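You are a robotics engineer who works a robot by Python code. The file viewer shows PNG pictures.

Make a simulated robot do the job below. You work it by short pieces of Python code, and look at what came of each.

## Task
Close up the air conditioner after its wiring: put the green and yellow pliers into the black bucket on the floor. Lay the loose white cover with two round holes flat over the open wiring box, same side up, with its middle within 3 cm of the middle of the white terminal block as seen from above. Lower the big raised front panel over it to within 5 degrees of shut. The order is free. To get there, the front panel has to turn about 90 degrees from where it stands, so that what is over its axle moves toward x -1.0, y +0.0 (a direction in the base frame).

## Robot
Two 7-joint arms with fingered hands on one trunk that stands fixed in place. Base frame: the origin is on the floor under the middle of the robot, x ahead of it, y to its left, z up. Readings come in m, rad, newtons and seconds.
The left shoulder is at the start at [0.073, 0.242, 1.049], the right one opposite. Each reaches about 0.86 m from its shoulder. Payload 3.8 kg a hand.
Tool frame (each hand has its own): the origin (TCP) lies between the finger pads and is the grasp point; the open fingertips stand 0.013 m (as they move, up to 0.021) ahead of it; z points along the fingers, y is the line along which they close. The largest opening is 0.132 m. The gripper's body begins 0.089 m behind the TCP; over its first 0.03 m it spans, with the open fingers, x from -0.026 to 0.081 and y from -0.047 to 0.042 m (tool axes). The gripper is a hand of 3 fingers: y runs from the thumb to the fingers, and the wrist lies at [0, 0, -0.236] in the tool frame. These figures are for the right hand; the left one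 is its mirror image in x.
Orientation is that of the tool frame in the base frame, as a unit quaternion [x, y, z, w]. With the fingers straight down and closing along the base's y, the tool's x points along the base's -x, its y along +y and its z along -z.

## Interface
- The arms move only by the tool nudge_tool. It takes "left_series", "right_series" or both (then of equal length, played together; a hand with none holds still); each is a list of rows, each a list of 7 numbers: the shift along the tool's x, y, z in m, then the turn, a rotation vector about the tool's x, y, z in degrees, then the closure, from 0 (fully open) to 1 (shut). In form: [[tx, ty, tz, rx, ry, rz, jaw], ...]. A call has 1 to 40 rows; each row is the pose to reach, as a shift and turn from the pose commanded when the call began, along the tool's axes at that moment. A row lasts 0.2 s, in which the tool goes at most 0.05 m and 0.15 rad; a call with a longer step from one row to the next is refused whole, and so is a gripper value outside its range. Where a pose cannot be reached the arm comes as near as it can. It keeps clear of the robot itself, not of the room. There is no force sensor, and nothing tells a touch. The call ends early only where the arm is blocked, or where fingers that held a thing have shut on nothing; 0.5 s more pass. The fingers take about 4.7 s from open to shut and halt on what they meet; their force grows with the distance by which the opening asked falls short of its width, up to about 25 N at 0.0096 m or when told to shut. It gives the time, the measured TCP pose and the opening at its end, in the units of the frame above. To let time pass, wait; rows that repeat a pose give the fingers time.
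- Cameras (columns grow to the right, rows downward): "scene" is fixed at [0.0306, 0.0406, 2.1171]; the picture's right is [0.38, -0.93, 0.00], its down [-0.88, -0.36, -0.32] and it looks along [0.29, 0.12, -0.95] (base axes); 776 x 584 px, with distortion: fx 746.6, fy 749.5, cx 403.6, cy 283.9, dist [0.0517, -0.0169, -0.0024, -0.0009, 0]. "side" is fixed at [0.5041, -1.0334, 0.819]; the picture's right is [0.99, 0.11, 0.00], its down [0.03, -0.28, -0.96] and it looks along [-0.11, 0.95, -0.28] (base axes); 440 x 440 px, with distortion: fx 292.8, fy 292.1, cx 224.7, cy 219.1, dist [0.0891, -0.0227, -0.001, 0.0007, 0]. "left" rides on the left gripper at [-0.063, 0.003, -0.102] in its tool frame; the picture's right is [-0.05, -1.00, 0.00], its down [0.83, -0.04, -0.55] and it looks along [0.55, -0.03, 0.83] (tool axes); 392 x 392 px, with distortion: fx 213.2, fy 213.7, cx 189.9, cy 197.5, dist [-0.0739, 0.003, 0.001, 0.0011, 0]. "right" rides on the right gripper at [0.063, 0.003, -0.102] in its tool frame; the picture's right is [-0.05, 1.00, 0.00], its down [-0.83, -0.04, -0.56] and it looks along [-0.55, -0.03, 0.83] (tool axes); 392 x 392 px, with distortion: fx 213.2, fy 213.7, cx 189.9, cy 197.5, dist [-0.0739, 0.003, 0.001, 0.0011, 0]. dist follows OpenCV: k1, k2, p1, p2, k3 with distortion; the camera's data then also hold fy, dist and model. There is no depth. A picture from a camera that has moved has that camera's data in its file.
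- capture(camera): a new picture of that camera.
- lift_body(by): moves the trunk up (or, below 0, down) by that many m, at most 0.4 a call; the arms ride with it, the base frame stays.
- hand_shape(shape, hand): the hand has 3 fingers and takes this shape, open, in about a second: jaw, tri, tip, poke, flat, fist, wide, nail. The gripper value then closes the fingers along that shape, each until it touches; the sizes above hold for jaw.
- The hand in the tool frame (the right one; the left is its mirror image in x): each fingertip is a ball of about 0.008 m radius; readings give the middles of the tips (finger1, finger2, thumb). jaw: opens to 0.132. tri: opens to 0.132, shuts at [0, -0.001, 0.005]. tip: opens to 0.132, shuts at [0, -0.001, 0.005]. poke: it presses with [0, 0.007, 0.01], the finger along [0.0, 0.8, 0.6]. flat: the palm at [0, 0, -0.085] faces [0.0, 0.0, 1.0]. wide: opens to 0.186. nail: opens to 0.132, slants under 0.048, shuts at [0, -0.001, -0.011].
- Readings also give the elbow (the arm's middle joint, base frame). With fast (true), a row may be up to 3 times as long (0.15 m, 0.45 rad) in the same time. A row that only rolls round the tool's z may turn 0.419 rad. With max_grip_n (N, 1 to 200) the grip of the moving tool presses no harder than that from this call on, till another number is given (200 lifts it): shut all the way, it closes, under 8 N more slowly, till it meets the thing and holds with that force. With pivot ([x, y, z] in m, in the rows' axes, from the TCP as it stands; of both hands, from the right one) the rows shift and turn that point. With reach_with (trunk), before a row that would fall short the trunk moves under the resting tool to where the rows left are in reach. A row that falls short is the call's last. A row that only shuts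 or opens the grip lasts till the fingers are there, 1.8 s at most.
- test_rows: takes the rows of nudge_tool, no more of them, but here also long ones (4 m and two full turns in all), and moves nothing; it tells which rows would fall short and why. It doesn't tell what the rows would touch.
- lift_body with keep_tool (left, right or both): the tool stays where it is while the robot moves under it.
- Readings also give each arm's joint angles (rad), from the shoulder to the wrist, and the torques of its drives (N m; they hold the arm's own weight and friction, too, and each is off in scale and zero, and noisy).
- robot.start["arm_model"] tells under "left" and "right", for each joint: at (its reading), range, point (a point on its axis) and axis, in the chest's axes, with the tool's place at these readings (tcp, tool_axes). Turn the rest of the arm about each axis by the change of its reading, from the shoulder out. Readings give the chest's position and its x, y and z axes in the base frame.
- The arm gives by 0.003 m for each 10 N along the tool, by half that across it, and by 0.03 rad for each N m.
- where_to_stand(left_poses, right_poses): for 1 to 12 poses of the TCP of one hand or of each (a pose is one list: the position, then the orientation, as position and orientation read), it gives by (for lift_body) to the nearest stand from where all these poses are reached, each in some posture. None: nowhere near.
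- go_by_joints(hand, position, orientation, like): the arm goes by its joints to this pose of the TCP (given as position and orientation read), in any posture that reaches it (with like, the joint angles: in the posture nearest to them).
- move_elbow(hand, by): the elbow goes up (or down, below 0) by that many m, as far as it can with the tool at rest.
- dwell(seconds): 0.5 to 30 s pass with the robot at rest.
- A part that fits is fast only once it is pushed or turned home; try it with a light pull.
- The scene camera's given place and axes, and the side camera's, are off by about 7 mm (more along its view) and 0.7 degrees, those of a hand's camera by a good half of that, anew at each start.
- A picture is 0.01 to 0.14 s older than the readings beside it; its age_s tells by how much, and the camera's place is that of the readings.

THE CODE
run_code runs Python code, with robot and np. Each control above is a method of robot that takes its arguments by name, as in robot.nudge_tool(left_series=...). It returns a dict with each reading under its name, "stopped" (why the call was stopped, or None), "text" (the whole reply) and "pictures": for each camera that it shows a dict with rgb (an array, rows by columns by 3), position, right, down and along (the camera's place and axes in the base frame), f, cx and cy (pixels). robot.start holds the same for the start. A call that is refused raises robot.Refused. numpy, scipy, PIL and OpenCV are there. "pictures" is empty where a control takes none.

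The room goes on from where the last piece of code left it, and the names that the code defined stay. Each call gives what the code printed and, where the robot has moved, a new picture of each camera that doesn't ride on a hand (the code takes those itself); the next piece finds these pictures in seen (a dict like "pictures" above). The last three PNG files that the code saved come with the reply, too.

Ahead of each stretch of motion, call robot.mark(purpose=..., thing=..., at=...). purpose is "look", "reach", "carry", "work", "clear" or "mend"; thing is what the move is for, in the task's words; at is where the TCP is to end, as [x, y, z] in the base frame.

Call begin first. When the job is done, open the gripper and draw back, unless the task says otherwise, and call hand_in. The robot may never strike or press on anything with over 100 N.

Request:
begin()

```text
The code runs in /workdir/runs/start0.
time: 0.0
left_position: [0.3402, 0.2776, 1.0107]
left_orientation: [0.0, 1.0, 0.0, 0.001]
left_opening: 0.132
left_shape: jaw
left_fingertips: [[-0.0117, 0.0739, 0.0049], [0.0118, 0.0733, 0.0057], [-0.0007, -0.0754, 0.0036]]
left_joint angles: [0.546, 2.224, 0.391, 2.197, -0.834, 1.51, -0.698]
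left_joint torques: [4.91, 7.04, 4.72, -3.28, 0.04, 0.07, 0.04]
left_elbow: [0.1334, 0.4947, 1.2446]
right_position: [0.4379, -0.0339, 1.0179]
right_orientation: [0.0, 1.0, -0.001, 0.0]
right_opening: 0.1319
right_shape: jaw
right_fingertips: [[0.0114, 0.0737, 0.0049], [-0.0123, 0.0739, 0.0049], [0.0004, -0.0746, 0.0035]]
right_joint angles: [2.087, 0.745, -0.859, 1.758, 1.796, -2.011, -0.019]
right_joint torques: [15.03, 4.56, 6.14, -1.31, 0.01, 0.09, -0.08]
right_elbow: [0.402, -0.2992, 1.1216]
trunk travel left (down, up): [-0.362, 0.12]
chest position: [0.0432, 0.0004, 1.0601]
chest axes: [[0.8826, 0.0, -0.4702], [0.0, 1.0, 0.0], [0.4702, 0.0, 0.8826]]
at 0 s; pictures: scene, side
```

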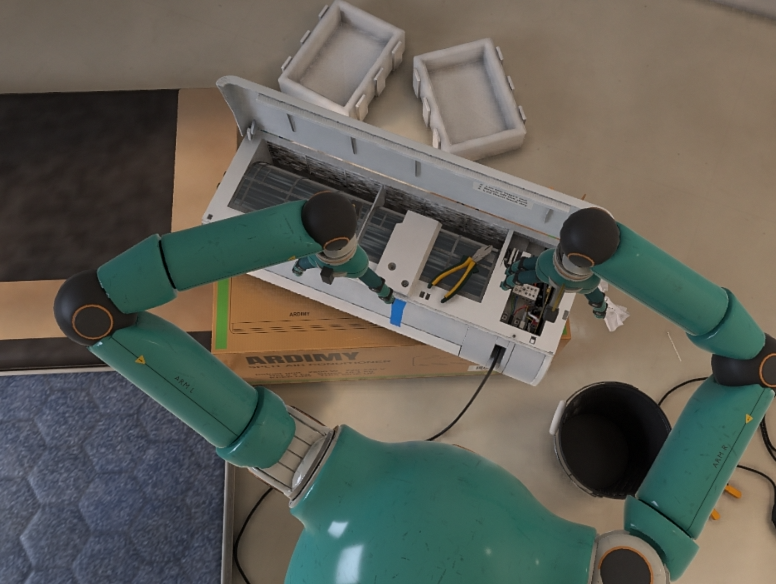

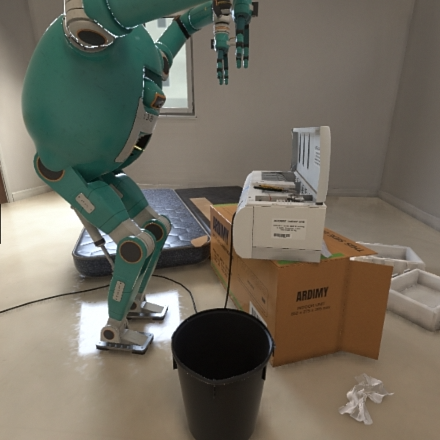

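```python
import cv2, numpy as np
from PIL import Image
print(robot.start.keys())
print(robot.start['arm_model'])
P={}
for c in ['scene','side','left','right']:
    r=robot.capture(camera=c)
    P[c]=r['pictures'][c]
    print(c,{k:v for k,v in P[c].items() if k!='rgb'})
def save(img,name,box=None,s=3):
    if box: img=img[box[1]:box[3],box[0]:box[2]]
    Image.fromarray(cv2.resize(np.ascontiguousarray(img),None,fx=s,fy=s,interpolation=cv2.INTER_CUBIC)).save(name)
save(P['scene']['rgb'],'a.png',(340,150,640,410),4)
save(P['left']['rgb'],'b.png',None,2.5)
save(P['right']['rgb'],'c.png',None,2.5)
```

```text
dict_keys(['stopped', 'text', 'time', 'left_position', 'left_orientation', 'left_opening', 'left_shape', 'left_fingertips', 'left_joint angles', 'left_joint torques', 'left_elbow', 'right_position', 'right_orientation', 'right_opening', 'right_shape', 'right_fingertips', 'right_joint angles', 'right_joint torques', 'right_elbow', 'trunk travel left (down, up)', 'chest position', 'chest axes', 'pictures', 'arm_model'])
{'left': {'at': [0.54629, 2.22407, 0.39113, 2.19754, -0.83444, 1.50988, -0.69761], 'range': [[-1.15192, 2.96706], [-0.40143, 2.56563], [-2.56563, 2.56563], [0.03491, 2.51327], [-2.86234, 2.86234], [-2.00713, 2.00713], [-3.00197, 3.00197]], 'point': [[0.02, 0.1739, 0.0], [0.0306, 0.242, 0.0028], [0.0132, 0.3203, 0.057], [-0.0095, 0.4922, 0.2043], [0.0533, 0.4326, 0.2537], [0.1737, 0.2779, 0.304], [0.1996, 0.2779, 0.2555]], 'axis': [[0.0, -0.9553, -0.2955], [0.8544, -0.1535, 0.4963], [0.1798, -0.809, -0.5597], [0.7764, 0.4661, -0.4243], [-0.5947, 0.7646, -0.2483], [0.676, 0.6428, 0.3602], [-0.4704, 0.0003, 0.8824]], 'slides': [False, False, False, False, False, False, False], 'tcp': [0.2849, 0.2778, 0.0954], 'tool_axes': [[-0.8824, -0.0007, -0.4704], [-0.0004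, 1.0, -0.0006], [0.4704, -0.0003, -0.8824]]}, 'right': {'at': [2.08741, 0.74595, -0.85835, 1.75772, 1.79594, -2.0101, -0.01972], 'range': [[-1.15192, 2.96706], [-0.40143, 2.56563], [-2.56563, 2.56563], [0.03491, 2.51327], [-2.86234, 2.86234], [-2.00713, 2.00713], [-3.00197, 3.00197]], 'point': [[0.02, -0.1739, 0.0], [0.0377, -0.2339, 0.0291], [0.1136, -0.261, 0.0826], [0.2895, -0.2986, 0.2221], [0.2945, -0.2158, 0.2775], [0.2573, -0.0327, 0.3551], [0.2831, -0.0327, 0.3066]], 'axis': [[0.0, -0.9553, 0.2955], [0.494, -0.2569, -0.8307], [0.7844, -0.2804, 0.5532], [-0.619, -0.4101, 0.6699], [-0.1842, 0.9049, 0.3837], [0.8824, -0.0197, 0.4701], [0.4702, 0.0001, -0.8826]], 'slides': [False, False, False, False, False, False, False], 'tcp': [0.3684, -0.0327, 0.1465], 'tool_axes': [[-0.8826, 0.0001, -0.4702], [0.0, 1.0, 0.0001], [0.4702, 0.0001, -0.8826]]}}
scene {'position': array([0.0306, 0.0406, 2.1171]), 'right': array([ 0.3775, -0.926 ,  0.    ]), 'down': array([-0.878 , -0.3579, -0.3178]), 'along': array([ 0.2943,  0.1199, -0.9482]), 'f': 746.6, 'cx': 403.6, 'cy': 283.9, 'fy': 749.5, 'dist': array([ 0.0517, -0.0169, -0.0024, -0.0009,  0.    ]), 'model': 'radial', 'age_s': 0.105}
side {'position': array([ 0.5041, -1.0334,  0.819 ]), 'right': array([0.9934, 0.1149, 0.    ]), 'down': array([ 0.0327, -0.2826, -0.9587]), 'along': array([-0.1101,  0.9523, -0.2845]), 'f': 292.8, 'cx': 224.7, 'cy': 219.1, 'fy': 292.1, 'dist': array([ 0.0891, -0.0227, -0.001 ,  0.0007,  0.    ]), 'model': 'radial', 'age_s': 0.085}
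left {'position': array([0.4058, 0.2801, 1.113 ]), 'right': array([ 0.0534, -0.9986, -0.0011]), 'down': array([-0.8313, -0.045 ,  0.5541]), 'along': array([-0.5534, -0.0288, -0.8324]), 'f': 213.2, 'cx': 189.9, 'cy': 197.5, 'fy': 213.7, 'dist': array([-0.0739,  0.003 ,  0.001 ,  0.0011,  0.    ]), 'model': 'radial', 'age_s': 0.035}
right {'position': array([ 0.3757, -0.029 ,  1.1179]), 'right': array([0.0511, 0.9986, 0.0011]), 'down': array([ 0.83  , -0.0431,  0.5562]), 'along': array([ 0.5555, -0.0275, -0.8311]), 'f': 213.2, 'cx': 189.9, 'cy': 197.5, 'fy': 213.7, 'dist': array([-0.0739,  0.003 ,  0.001 ,  0.0011,  0.    ]), 'model': 'radial', 'age_s': 0.028}
at 0 s; pictures: a.png, b.png, c.png
```

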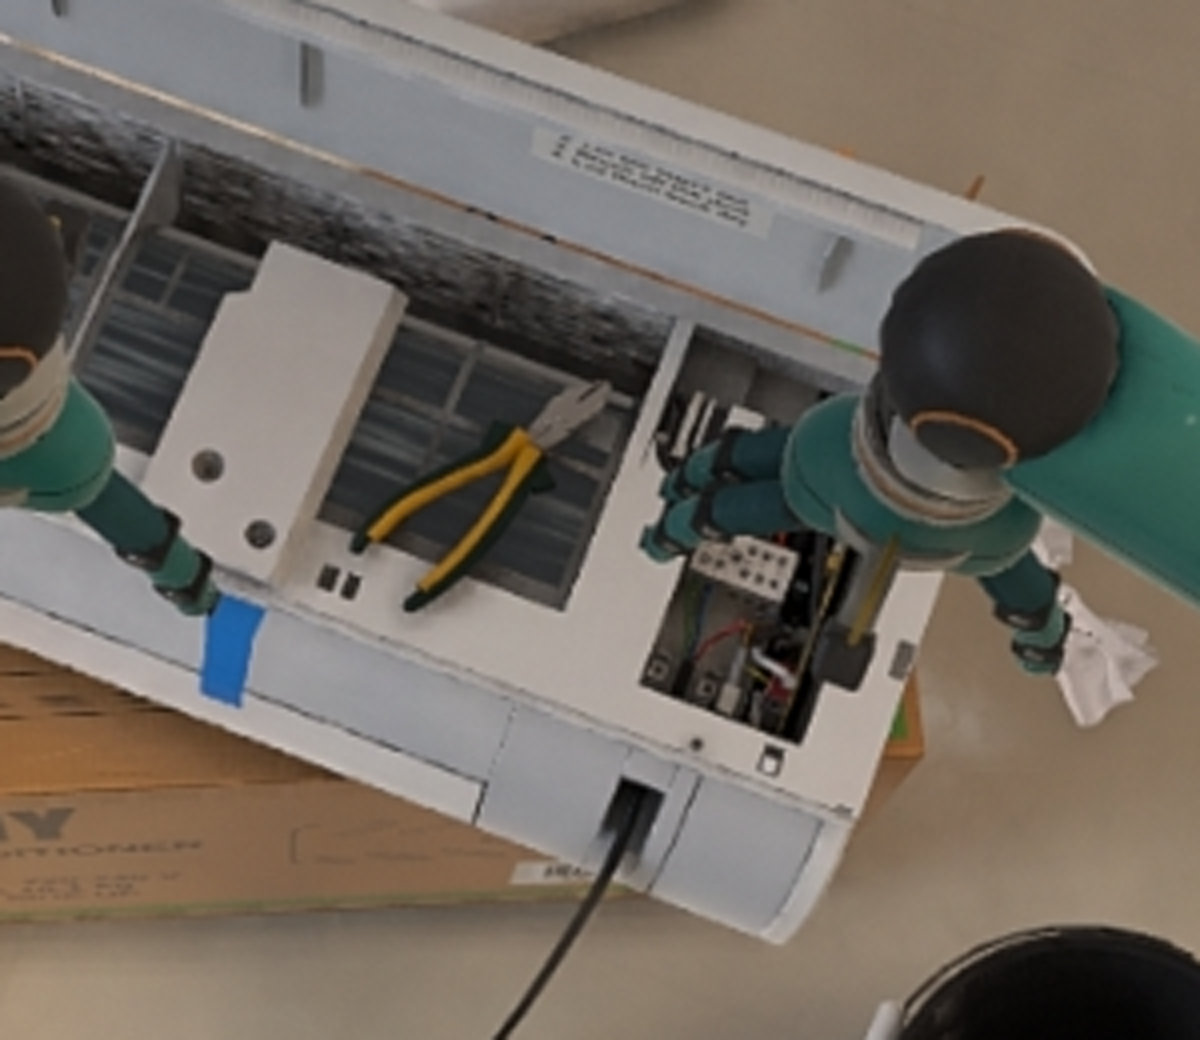

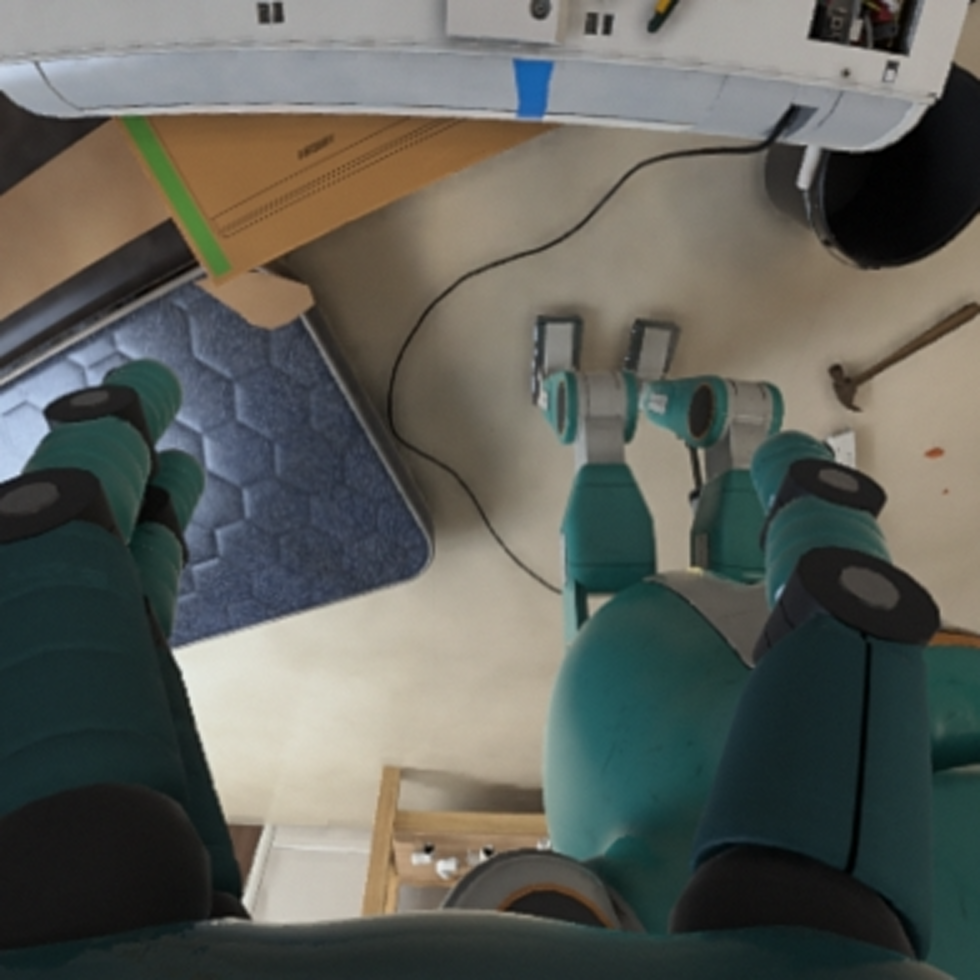

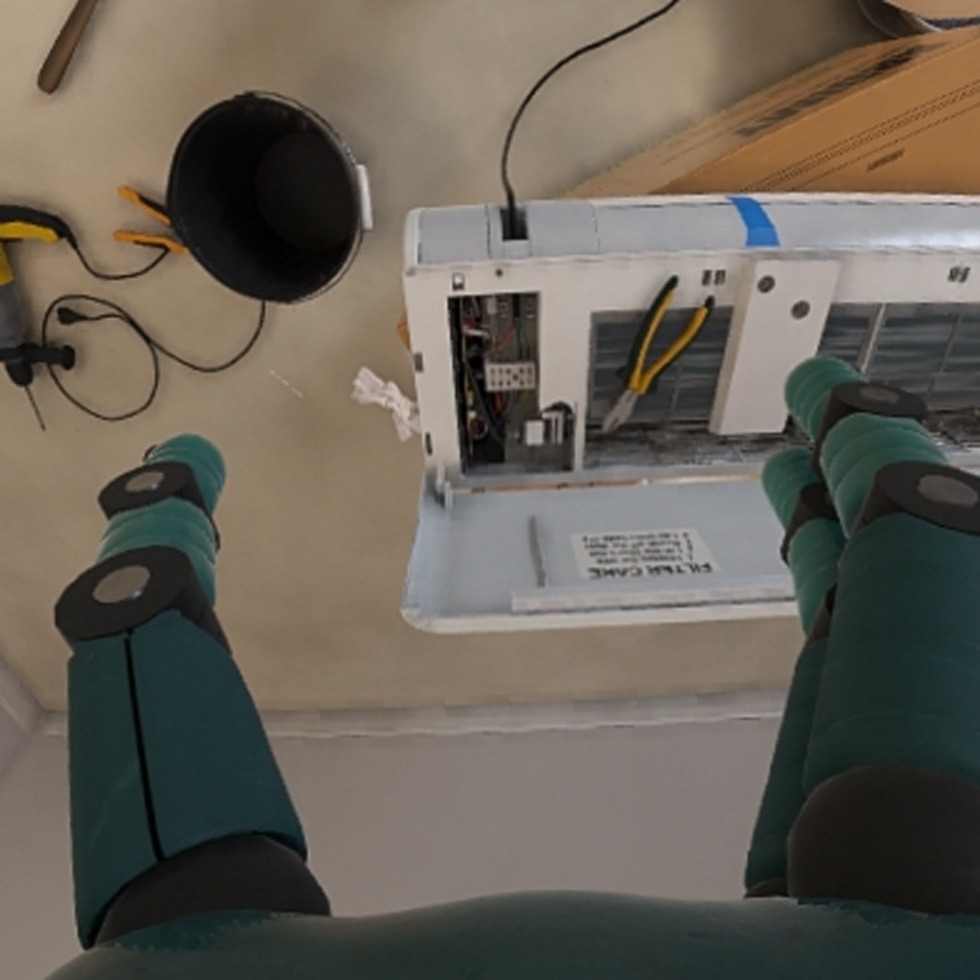

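```python
def crop(img,name,box,s):
    # with grid labels
    im=cv2.resize(np.ascontiguousarray(img[box[1]:box[3],box[0]:box[2]]),None,fx=s,fy=s,interpolation=cv2.INTER_CUBIC)
    step=10 if s>=6 else 20
    for x in range((box[0]//step+1)*step,box[2],step):
        X=int((x-box[0]+0.5)*s); cv2.line(im,(X,0),(X,8),(255,0,0),1); cv2.putText(im,str(x),(X-12,22),cv2.FONT_HERSHEY_SIMPLEX,0.4,(255,0,0),1)
    for y in range((box[1]//step+1)*step,box[3],step):
        Y=int((y-box[1]+0.5)*s); cv2.line(im,(0,Y),(8,Y),(255,0,0),1); cv2.putText(im,str(y),(10,Y+4),cv2.FONT_HERSHEY_SIMPLEX,0.4,(255,0,0),1)
    Image.fromarray(im).save(name)
crop(P['side']['rgb'],'a.png',(210,110,350,280),7)
crop(P['right']['rgb'],'b.png',(150,70,350,260),6)
crop(P['scene']['rgb'],'c.png',(190,60,420,340),4)
```

```text
at 0 s; pictures: a.png, b.png, c.png
```

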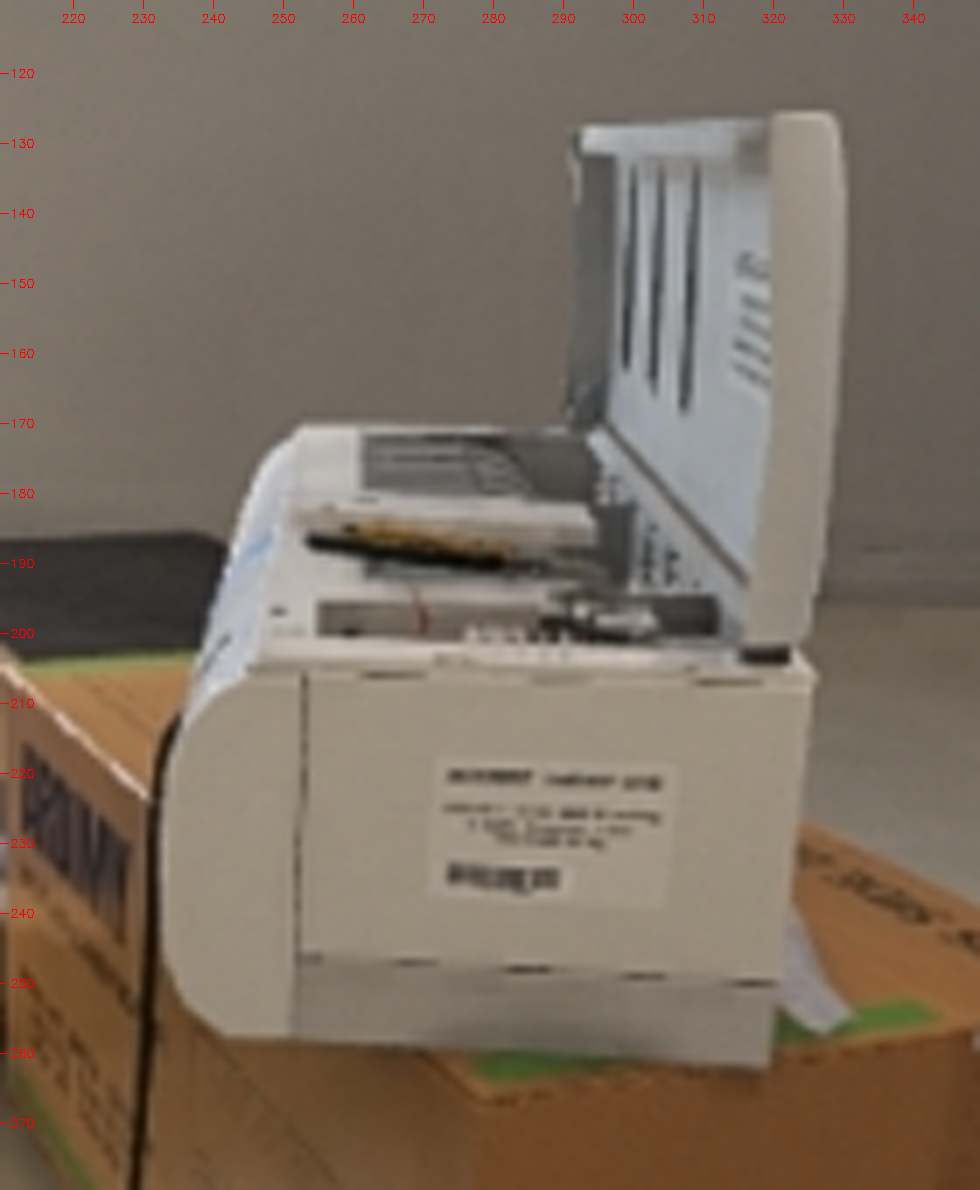

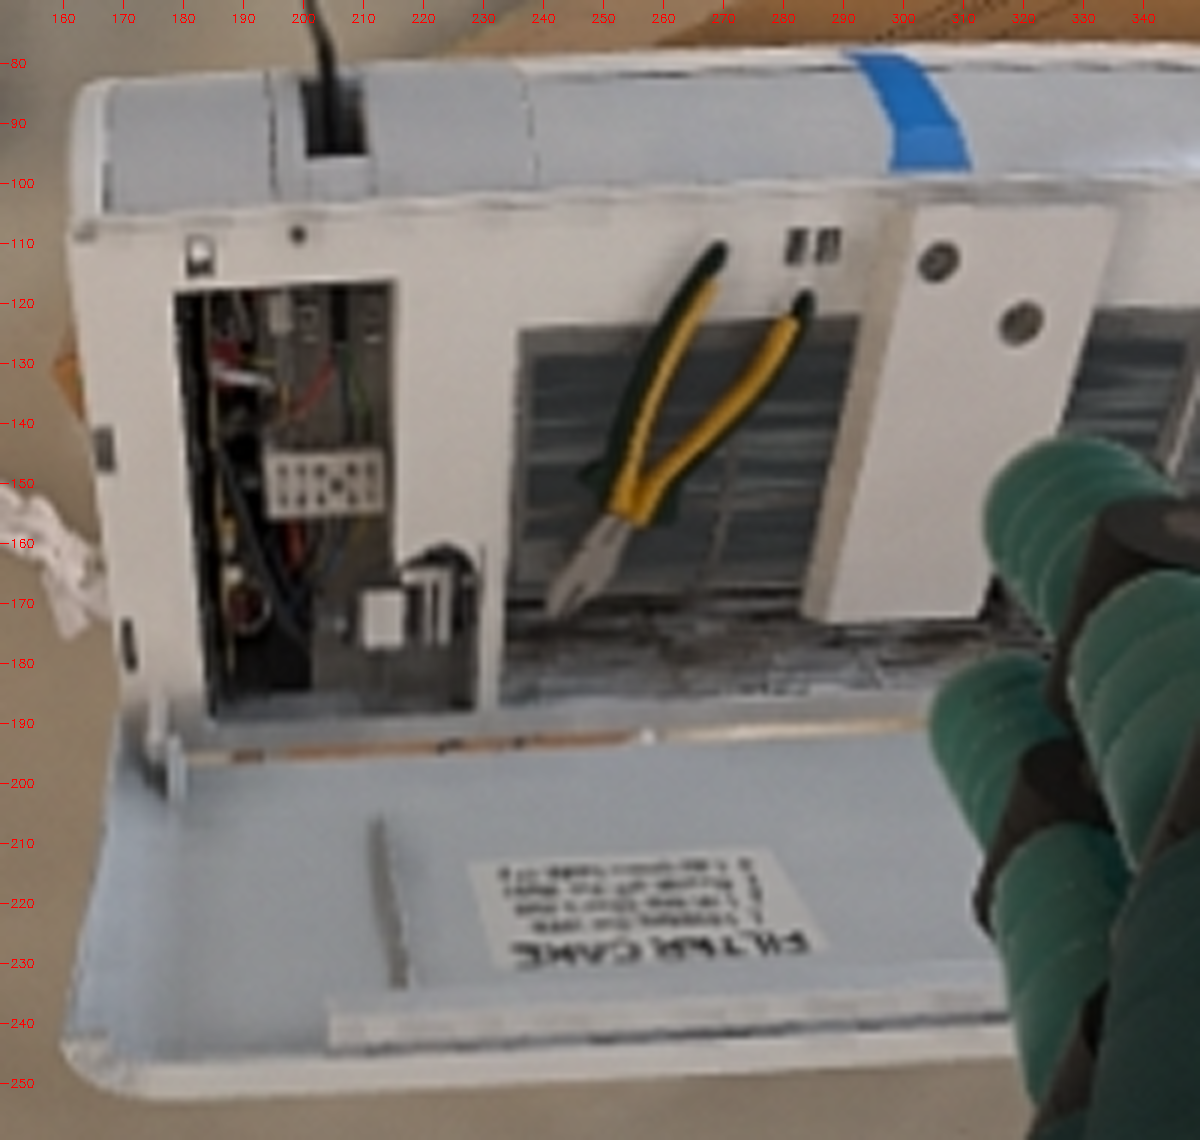

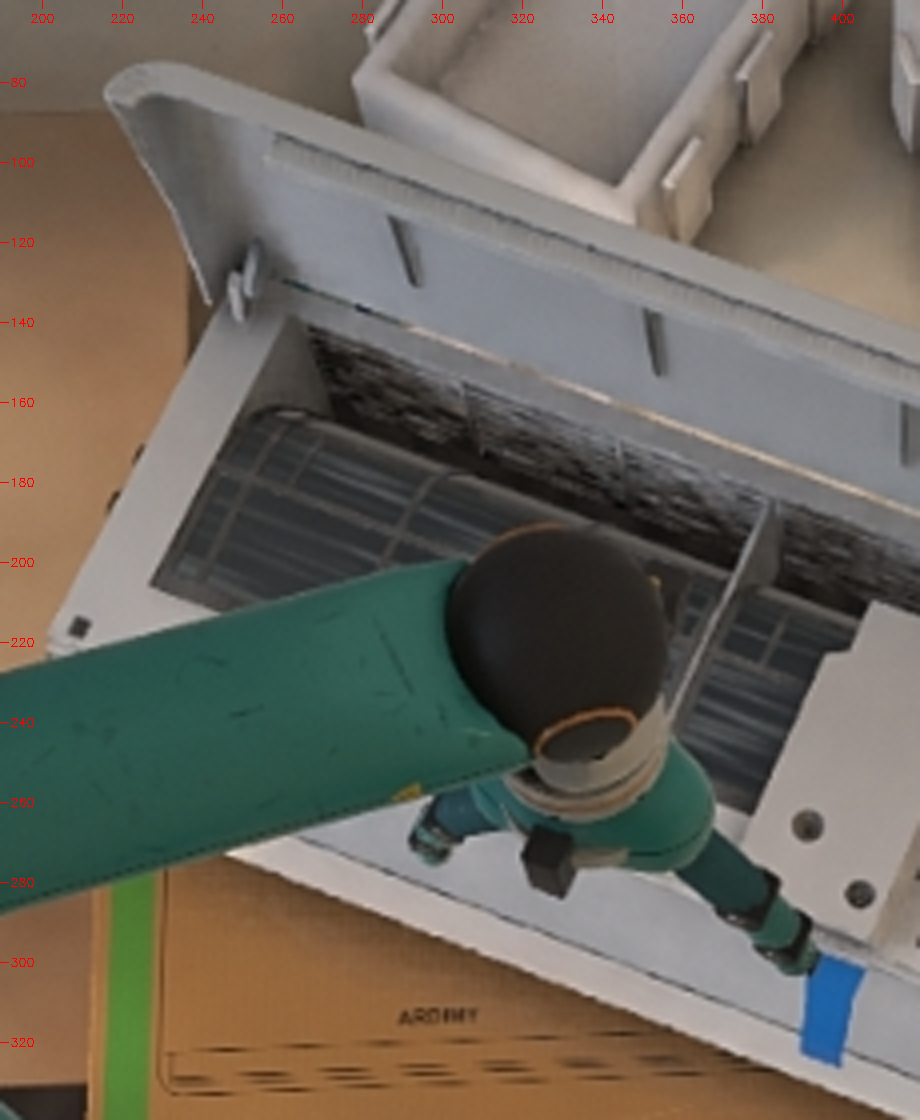

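```python
from scipy.spatial.transform import Rotation as Rot, Slerp
def KD(p): return np.array([[p['f'],0,p['cx']],[0,p.get('fy',p['f']),p['cy']],[0,0,1.]]),np.array(p['dist'],float)
def RM(p): return np.array([p['right'],p['down'],p['along']]).T
def ray(p,uv):
    K,D=KD(p); n=cv2.undistortPoints(np.array([[uv]],float),K,D)[0,0]
    d=RM(p)@np.array([n[0],n[1],1]); return np.array(p['position']),d/np.linalg.norm(d)
def proj(p,X):
    K,D=KD(p); X=np.atleast_2d(np.array(X,float)); c=(X-p['position'])@RM(p)
    return cv2.projectPoints(c,np.zeros(3),np.zeros(3),K,D)[0][:,0]
def tri(obs):
    A=np.zeros((3,3));b=np.zeros(3)
    for p,uv in obs:
        o,d=ray(p,uv);M=np.eye(3)-np.outer(d,d);A+=M;b+=M@o
    X=np.linalg.solve(A,b)
    return X.round(4),[round(float(np.linalg.norm(np.cross(X-ray(p,uv)[0],ray(p,uv)[1]))),4) for p,uv in obs]
def onz(p,uv,z):
    o,d=ray(p,uv); return (o+d*(z-o[2])/d[2]).round(4)
S,D,L,R=P['scene'],P['side'],P['left'],P['right']
def s4(x,y): return (340+x/4-.5,150+y/4-.5)
def r6(x,y): return (150+x/6-.5,70+y/6-.5)
def l25(x,y): return (x/2.5-.5,y/2.5-.5)
def d7(x,y): return (210+x/7-.5,110+y/7-.5)
F={
'hole1':[(S,s4(260,534)),(R,r6(938,261)),(L,l25(540,8))],
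'hole2':[(S,s4(207,465)),(R,r6(1021,323))],
'screw':[(S,s4(697,744)),(R,r6(298,234)),(L,l25(846,73)),(D,d7(279,611))],
'sq':[(S,s4(770,760)),(R,r6(200,257)),(L,l25(891,71))],
'boxc1':[(S,s4(640,685)),(R,r6(396,279)),(L,l25(809,40)),(D,d7(317,603))],
'boxc2':[(S,s4(802,744)),(R,r6(174,293)),(L,l25(908,54)),(D,d7(317,636))],
'h1end':[(S,s4(410,605)),(R,r6(719,250)),(L,l25(654,27)),(D,d7(310,542))],
'h2end':[(S,s4(357,547)),(R,r6(805,298))],
'tip':[(S,s4(603,385)),(R,r6(555,612))],
'cov_far_r':[(S,s4(393,287)),(R,r6(829,622))],
'cov_near_r':[(S,s4(268,583)),(R,r6(917,205)),(L,l25(556,42))],
'tb_c':[(S,s4(779,600)),(R,r6(265,453))],
'tb_c2':[(S,s4(693,569)),(R,r6(382,450))],
'sqs':[(S,s4(339,581)),(R,r6(812,246)),(L,l25(598,23))],
'pitc':[(S,s4(565,610)),(R,r6(520,329))],
}
for k,v in F.items(): print(k,*tri(v))
```

```text
hole1 [0.4999 0.2356 0.6078] [0.0054, 0.0069, 0.0059]
hole2 [0.5175 0.2684 0.6244] [0.0038, 0.0038]
screw [ 0.4806 -0.0165  0.6003] [0.0078, 0.0061, 0.009, 0.0065]
sq [ 0.4916 -0.0568  0.5909] [0.0059, 0.0089, 0.006]
boxc1 [0.4995 0.0214 0.598 ] [0.0076, 0.006, 0.0083, 0.007]
boxc2 [ 0.5012 -0.0665  0.599 ] [0.0088, 0.0067, 0.0099, 0.0073]
h1end [0.4921 0.1477 0.607 ] [0.0064, 0.0052, 0.0088, 0.0061]
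h2end [0.5033 0.1769 0.6322] [0.0032, 0.0032]
tip [0.6391 0.0922 0.6214] [0.0057, 0.0057]
cov_far_r [0.6501 0.2165 0.6202] [0.0054, 0.0054]
cov_near_r [0.478  0.2216 0.6083] [0.0054, 0.0065, 0.0068]
tb_c [ 0.5111 -0.0291  0.7601] [0.0052, 0.0052]
tb_c2 [0.5375 0.0121 0.687 ] [0.0042, 0.0042]
sqs [0.4961 0.1889 0.5938] [0.006, 0.0071, 0.006]
pitc [0.502  0.0635 0.6644] [0.0028, 0.0028]
at 0 s; pictures: none, as the robot has not moved
```

```python
def tips(st,h):
    Rm=Rot.from_quat(st[h+'_orientation']); return np.array(st[h+'_position'])+Rm.apply(st[h+'_fingertips'])
def cropm(p,name,box,s,pts=(),lines=(),gain=1.0):
    img=p['rgb']
    if gain!=1: img=(255*(img/255.)**(1/gain)).astype(np.uint8)
    crop(img,name,box,s)
    im=np.array(Image.open(name))
    f=lambda u:(int(round((u[0]-box[0]+.5)*s)),int(round((u[1]-box[1]+.5)*s)))
    if len(pts):
        for u in proj(p,pts): cv2.circle(im,f(u),3,(255,0,255),-1)
    for ln in lines:
        u=proj(p,ln)
        for a,b in zip(u[:-1],u[1:]): cv2.line(im,f(a),f(b),(0,255,0),1)
    Image.fromarray(im).save(name)
T=np.vstack([tips(robot.start,'left'),tips(robot.start,'right')])
print(T, proj(S,T), proj(D,T))
cropm(S,'a.png',(480,200,680,400),5,T)
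cropm(D,'b.png',(190,0,280,100),10,T)
cropm(D,'c.png',(150,290,300,440),6,gain=1.8)
```

```text
[[ 0.35190978  0.3515      1.00582341]
 [ 0.32841142  0.3509      1.00497641]
 [ 0.3409072   0.2022      1.00710141]
 [ 0.4265      0.03979005  1.01285261]
 [ 0.4502      0.03999005  1.01285221]
 [ 0.4375     -0.10850685  1.01454921]] [[298.51415339 258.39929697]
 [292.6907706  271.70243158]
 [382.73833113 298.37733431]
 [500.03309095 286.20309756]
 [505.06490247 272.80504298]
 [593.87392042 314.23823978]] [[226.58641404  85.62050933]
 [221.15171829  85.91585936]
 [219.47562327  79.46783344]
 [238.93880991  68.48426407]
 [246.23205231  68.28551487]
 [239.22824165  56.7175147 ]]
at 0 s; pictures: a.png, b.png, c.png
```

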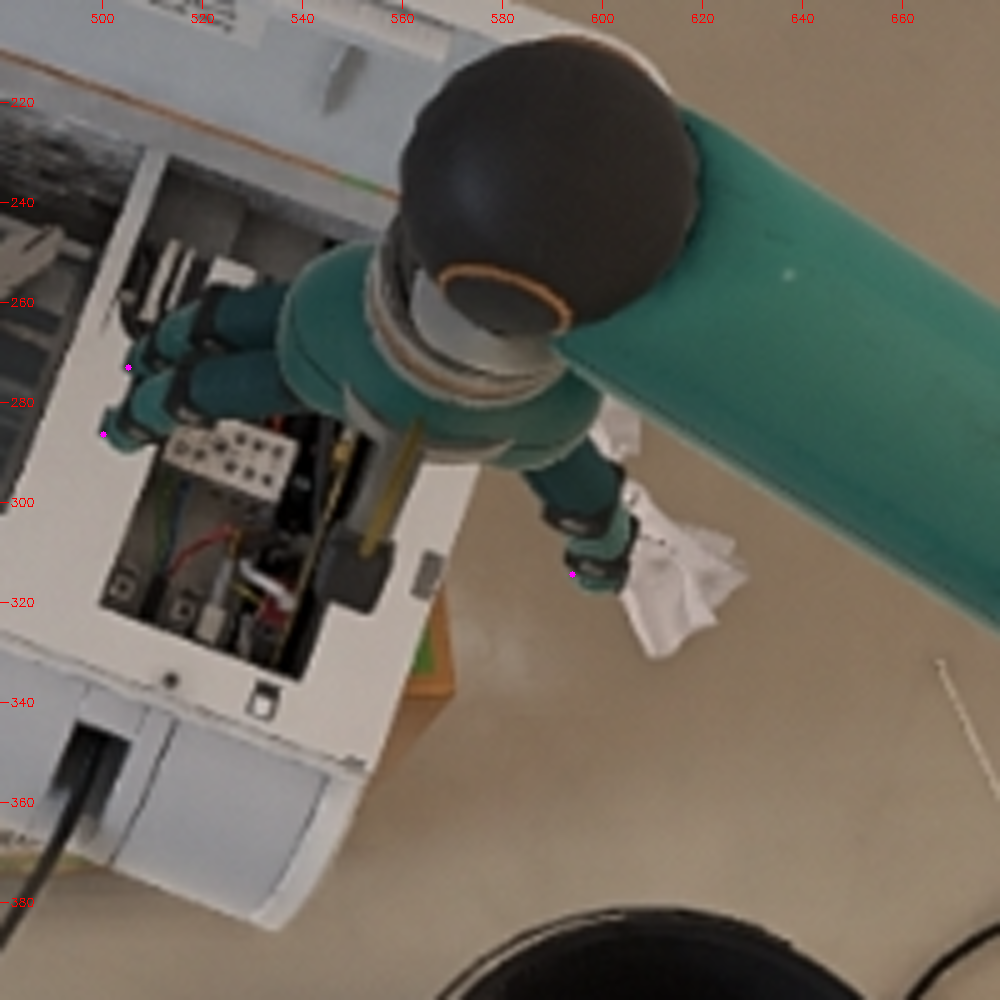

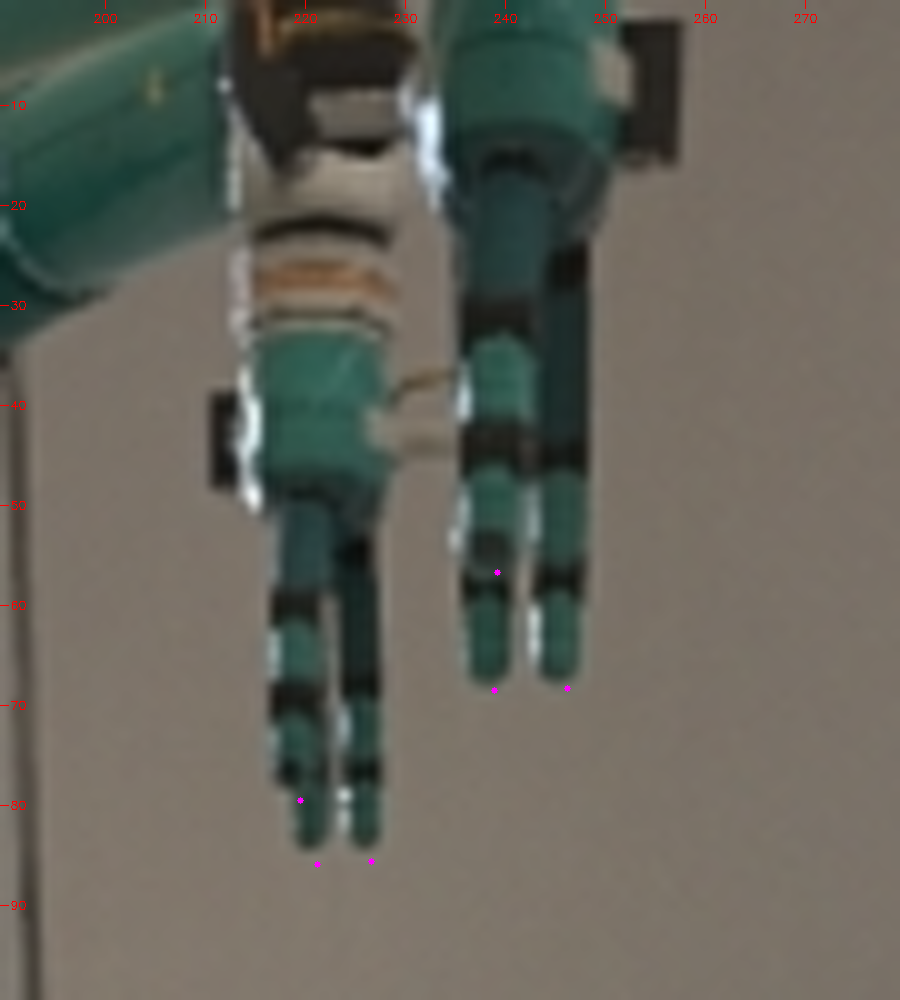

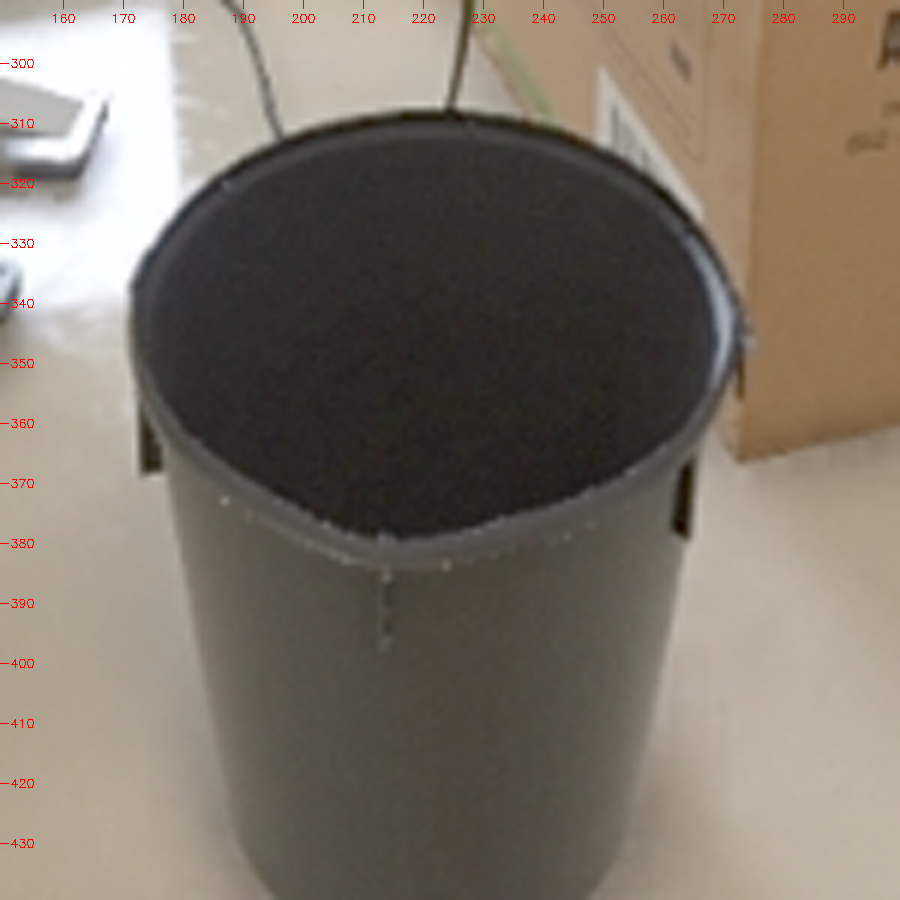

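```python
from scipy.optimize import least_squares
for k in P: P[k]['cam']=k
def corr(p,c):
    q=dict(p); M=RM(p); M2=M@Rot.from_rotvec(c[3:]).as_matrix()
    q['position']=np.array(p['position'])+M@c[:3]; q['right'],q['down'],q['along']=M2.T; return q
cams=['scene','side','left','right']
known=[(D,T[3],(238.3,65.2),.7),(D,T[4],(245.2,65.2),.7),(D,T[1],(220.6,82.4),.7),(D,T[0],(226,82.4),.7),
(S,T[3],(504,285),1.5),(S,T[4],(509,271.5),1.5),(S,T[5],(598,312.5),2),(S,T[2],(388,297.5),2),(S,T[1],(297,270),2)]
def BA(F,known,flat=()):
    names=list(F); X0=np.array([tri(F[k])[0] for k in names])
    sig=np.array([[.005,.005,.009,.008,.008,.008]]*2+[[.003,.003,.005,.005,.005,.005]]*2)
    def res(v):
        c=v[:24].reshape(4,6); X=v[24:].reshape(-1,3); r=[(c/sig).ravel()]
        for k,x in zip(names,X):
            for p,uv in F[k]: r.append((proj(corr(p,c[cams.index(p['cam'])]),x)[0]-uv)/0.6)
        for p,x,uv,s in known: r.append((proj(corr(p,c[cams.index(p['cam'])]),x)[0]-uv)/s)
        for grp in flat:
            z=np.array([X[names.index(k)][2] for k in grp]); r.append((z-z.mean())/0.001)
        return np.concatenate(r)
    o=least_squares(res,np.r_[np.zeros(24),X0.ravel()],loss='soft_l1',x_scale=0.01)
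    print('cost',o.cost)
    return dict(zip(cams,o.x[:24].reshape(4,6))),dict(zip(names,o.x[24:].reshape(-1,3).round(4)))
flat=[['screw','sq','boxc1','boxc2','sqs','pitc'],['hole1','hole2','cov_far_r','cov_near_r'],['tb_c','tb_c2']]
C,X=BA(F,known,flat)
for k in C: print(k,C[k].round(4))
for k in X: print(k,X[k])
cc=lambda p:corr(p,C[p['cam']])
cropm(S,'a.png',(530,360,700,520),6,gain=2)
cropm(R,'b.png',(50,20,170,140),8,gain=2)
cropm(S,'c.png',(370,195,520,335),7)
```

```text
cost 9.13764932360528
scene [ 0.      0.0004  0.0016 -0.0014 -0.0057  0.0006]
side [ 0.0028  0.0019 -0.002  -0.008   0.0036 -0.0072]
left [-0.0005  0.0028  0.0066 -0.0047 -0.0025  0.0024]
right [-0.0027  0.0018 -0.0008 -0.0019 -0.0015 -0.0009]
hole1 [0.4975 0.2387 0.5995]
hole2 [0.5233 0.28   0.5994]
screw [ 0.4804 -0.0161  0.5898]
sq [ 0.4872 -0.0549  0.5895]
boxc1 [0.4992 0.0223 0.5893]
boxc2 [ 0.5012 -0.0665  0.5895]
h1end [0.4923 0.1502 0.5959]
h2end [0.5121 0.1885 0.5953]
tip [0.6507 0.0985 0.592 ]
cov_far_r [0.6581 0.2249 0.5994]
cov_near_r [0.4756 0.2247 0.5995]
tb_c [ 0.5727 -0.0313  0.5843]
tb_c2 [0.5726 0.018  0.5844]
sqs [0.4927 0.1913 0.5892]
pitc [0.5226 0.0738 0.5895]
at 0 s; pictures: a.png, b.png, c.png
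```

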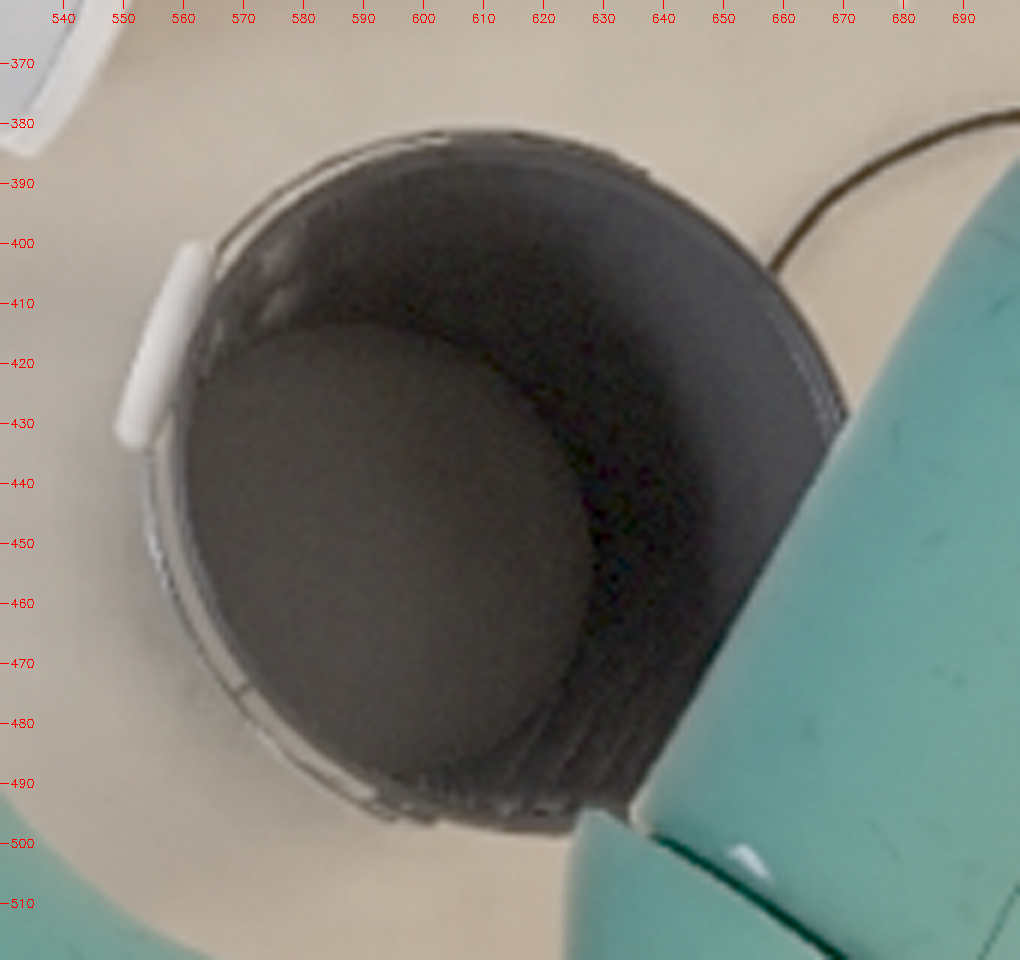

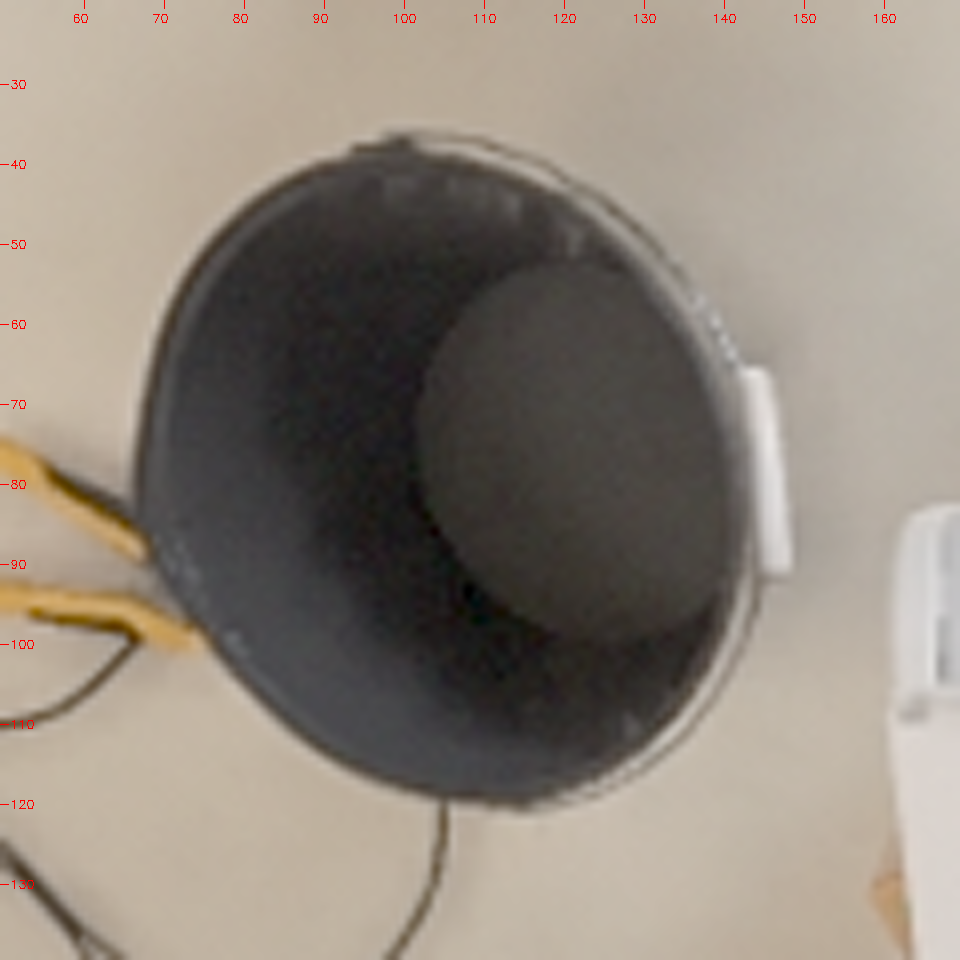

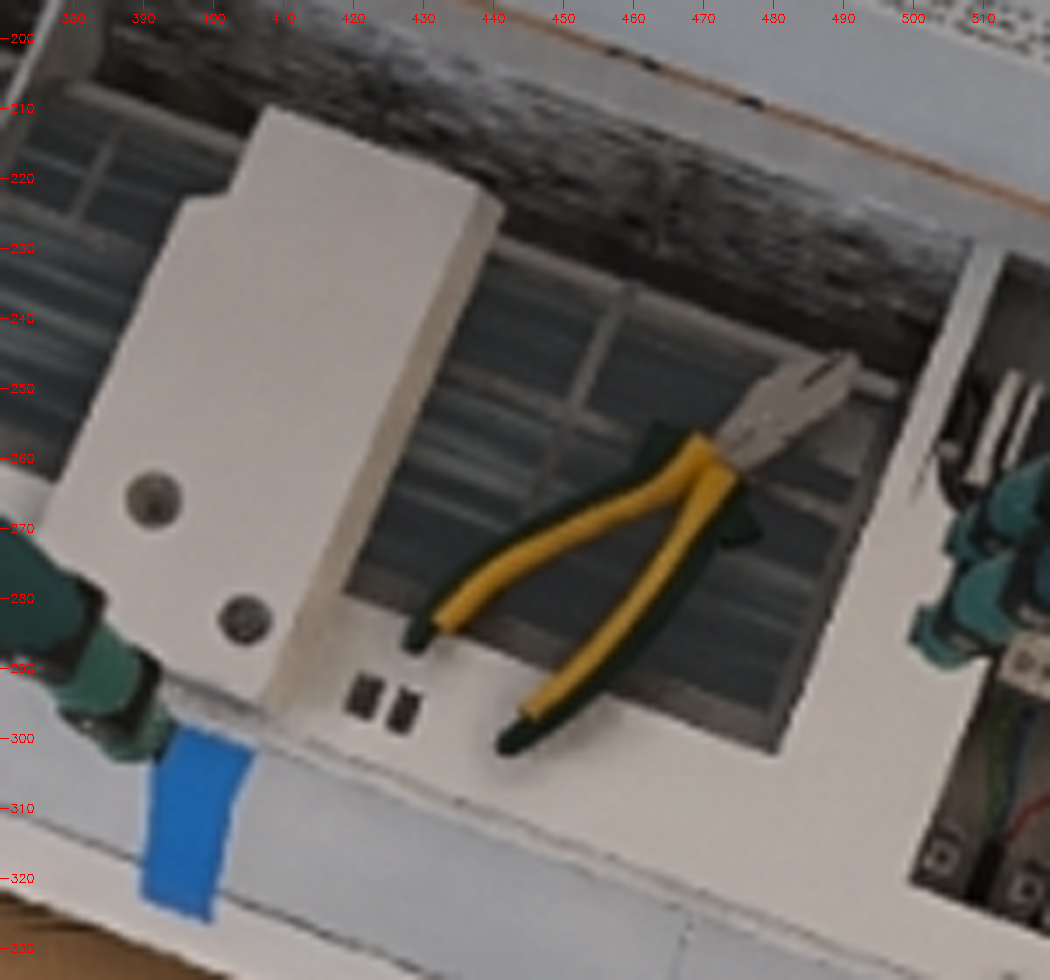

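```python
Sc,Dc,Lc,Rc=[cc(p) for p in (S,D,L,R)]
px=lambda b,s:(lambda x,y:(b[0]+x/s-.5,b[1]+y/s-.5))
a=px((530,360),6);b=px((50,20),8);d=px((150,290),6);s7=px((370,195),7)
rim=[(Sc,a(*u)) for u in [(175,440),(215,290),(330,180),(460,145),(640,185),(775,275),(215,620),(320,750),(450,820)]]+[(Rc,b(*u)) for u in [(400,150),(250,205),(560,190),(690,320),(752,500),(710,690),(600,790),(440,797),(330,760),(170,310)]]+[(Dc,d(*u)) for u in [(135,300),(250,155),(440,110),(620,152),(738,320)]]
def rr(v): return [np.linalg.norm(onz0(p,u,v[2])[:2]-v[:2])-v[3] for p,u in rim]
def onz0(p,uv,z):
    o,d=ray(p,uv); return (o+d*(z-o[2])/d[2])
o=least_squares(rr,[.37,-.3,.28,.14]);print('rim',o.x,np.abs(o.fun).max())
bot=[(Sc,a(*u)) for u in [(350,322),(500,380),(595,550),(540,710),(420,770)]]+[(Rc,b(*u)) for u in [(560,260),(450,320),(415,440),(490,590),(620,642)]]
def rb(v): return [np.linalg.norm(onz0(p,u,0.01)[:2]-v[:2])-v[2] for p,u in bot]
o=least_squares(rb,[.37,-.3,.1]);print('bot',o.x,np.abs(o.fun).max())
for n,u in dict(tip=(850,360),pivot=(765,415),neck=(718,455),flL=(652,425),flR=(762,538),wL=(632,470),wR=(715,555),mL=(540,512),mR=(660,640),eL=(412,645),eR=(505,748)).items(): print(n,onz(Sc,s7(*u),.595))
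for n,u in dict(a=(270,104),b=(480,185),c=(505,207),d=(262,700),e=(285,712),f=(45,515),g=(185,203),h=(230,192)).items(): print(n,onz(Sc,s7(*u),.6))
for n,u in dict(a=(917,205),b=(1118,207),c=(829,622),d=(800,612),e=(978,617),f=(885,205)).items(): print(n,onz(Rc,r6(*u),.6))
for n,u in dict(t1=(265,453),t2=(382,450),t3=(384,513),t4=(269,519)).items(): print(n,onz(Rc,r6(*u),.584))
for n,u in dict(b1=(174,293),b2=(396,279),b3=(396,560),b4=(482,548),b5=(476,708),b6=(207,716),u1=(75,235),u2=(122,690)).items(): print(n,onz(Rc,r6(*u),.589))
c4=px((190,60),4)
print('panel left top',tri([(Sc,c4(106,92)),(Dc,d7(570,135))]))
print('panel right top',tri([(Rc,r6(63,1045)),(Dc,d7(773,115))]))
print('rib left',tri([(Sc,c4(264,155)),(Dc,d7(583,130))]))
print('hinge r',tri([(Rc,r6(155,720)),(Dc,d7(765,655))]))
print('corner r',tri([(Rc,r6(75,235)),(Dc,d7(250,668)),(Sc,s4(852,820))]))
print('corner l',tri([(Sc,c4(48,645)),(Dc,d7(300,428))]))
```

```text
rim [ 0.42765844 -0.34457679  0.26001381  0.13860891] 0.005698720436799892
bot [ 0.42775166 -0.34649317  0.10056745] 0.004043821260698674
tip [0.6492 0.097  0.595 ]
pivot [0.6221 0.1151 0.595 ]
neck [0.6043 0.124  0.595 ]
flL [0.6059 0.1464 0.595 ]
flR [0.584  0.1018 0.595 ]
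wL [0.5897 0.1469 0.595 ]
wR [0.5734 0.1133 0.595 ]
mL [0.5662 0.1682 0.595 ]
mR [0.5414 0.1192 0.595 ]
eL [0.5113 0.189  0.595 ]
eR [0.4914 0.1506 0.595 ]
a [0.6593 0.2961 0.6   ]
b [0.6586 0.2246 0.6   ]
c [0.6546 0.2146 0.6   ]
d [0.4762 0.2243 0.6   ]
e [0.4753 0.2163 0.6   ]
f [0.5061 0.3086 0.6   ]
g [0.6181 0.3082 0.6   ]
h [0.6268 0.2965 0.6   ]
a [0.4757 0.225  0.6   ]
b [0.4772 0.3075 0.6   ]
c [0.6581 0.2242 0.6   ]
d [0.6523 0.2096 0.6   ]
e [0.6583 0.295  0.6   ]
f [0.4755 0.2122 0.6   ]
t1 [ 0.5721 -0.0323  0.584 ]
t2 [0.5733 0.0185 0.584 ]
t3 [0.6026 0.0196 0.584 ]
t4 [ 0.6029 -0.0318  0.584 ]
b1 [ 0.501  -0.0662  0.589 ]
b2 [0.4999 0.0233 0.589 ]
b3 [0.6234 0.0247 0.589 ]
b4 [0.6193 0.0633 0.589 ]
b5 [0.7035 0.0647 0.589 ]
b6 [ 0.7015 -0.066   0.589 ]
u1 [ 0.4762 -0.1036  0.589 ]
u2 [ 0.6848 -0.1059  0.589 ]
panel left top (array([0.6769, 0.7167, 0.82  ]), [0.0, 0.0])
panel right top (array([ 0.6784, -0.1058,  0.8263]), [0.0001, 0.0001])
rib left (array([0.6757, 0.6278, 0.8225]), [0.002, 0.002])
hinge r (array([ 0.7017, -0.0912,  0.593 ]), [0.0014, 0.0014])
corner r (array([ 0.4738, -0.1049,  0.5838]), [0.0034, 0.0037, 0.0005])
corner l (array([0.4703, 0.7122, 0.5857]), [0.0033, 0.0033])
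at 0 s; pictures: none, as the robot has not moved
```

```python
Rdown=Rot.from_quat([0,1,0,0])
def yaw(a): return Rot.from_euler('z',a,degrees=True)*Rdown
def pose(p,R_): return list(map(float,p))+list(map(float,R_.as_quat()))
def ws(**k):
    try: r=robot.where_to_stand(**k); return r['text']
    except robot.Refused as e: return 'REF '+str(e)
print(ws(right_poses=[pose([.581,.13,.597],yaw(-26))]))
for z in (.03,.08,.15,.25):
  for ya in (-26,-60,-90,0):
    print(z,ya,ws(right_poses=[pose([.428,-.345,z],yaw(ya))]))
print('cover R',ws(right_poses=[pose([.567,.26,.597],yaw(0)),pose([.588,-.02,.6],yaw(0))]))
print('cover L',ws(left_poses=[pose([.567,.26,.597],yaw(0)),pose([.588,-.02,.6],yaw(0))]))
```

```text
by: -0.3
0.03 -26 by: -0.3
0.03 -60 by: -0.3
0.03 -90 by: -0.3
0.03 0 by: -0.3
0.08 -26 by: -0.3
0.08 -60 by: -0.3
0.08 -90 by: -0.3
0.08 0 by: -0.3
0.15 -26 by: -0.3
0.15 -60 by: -0.3
0.15 -90 by: -0.3
0.15 0 by: -0.3
0.25 -26 by: -0.2
0.25 -60 by: -0.2
0.25 -90 by: -0.2
0.25 0 by: -0.2
cover R by: None
cover L by: -0.2
at 0 s; pictures: scene, side
```

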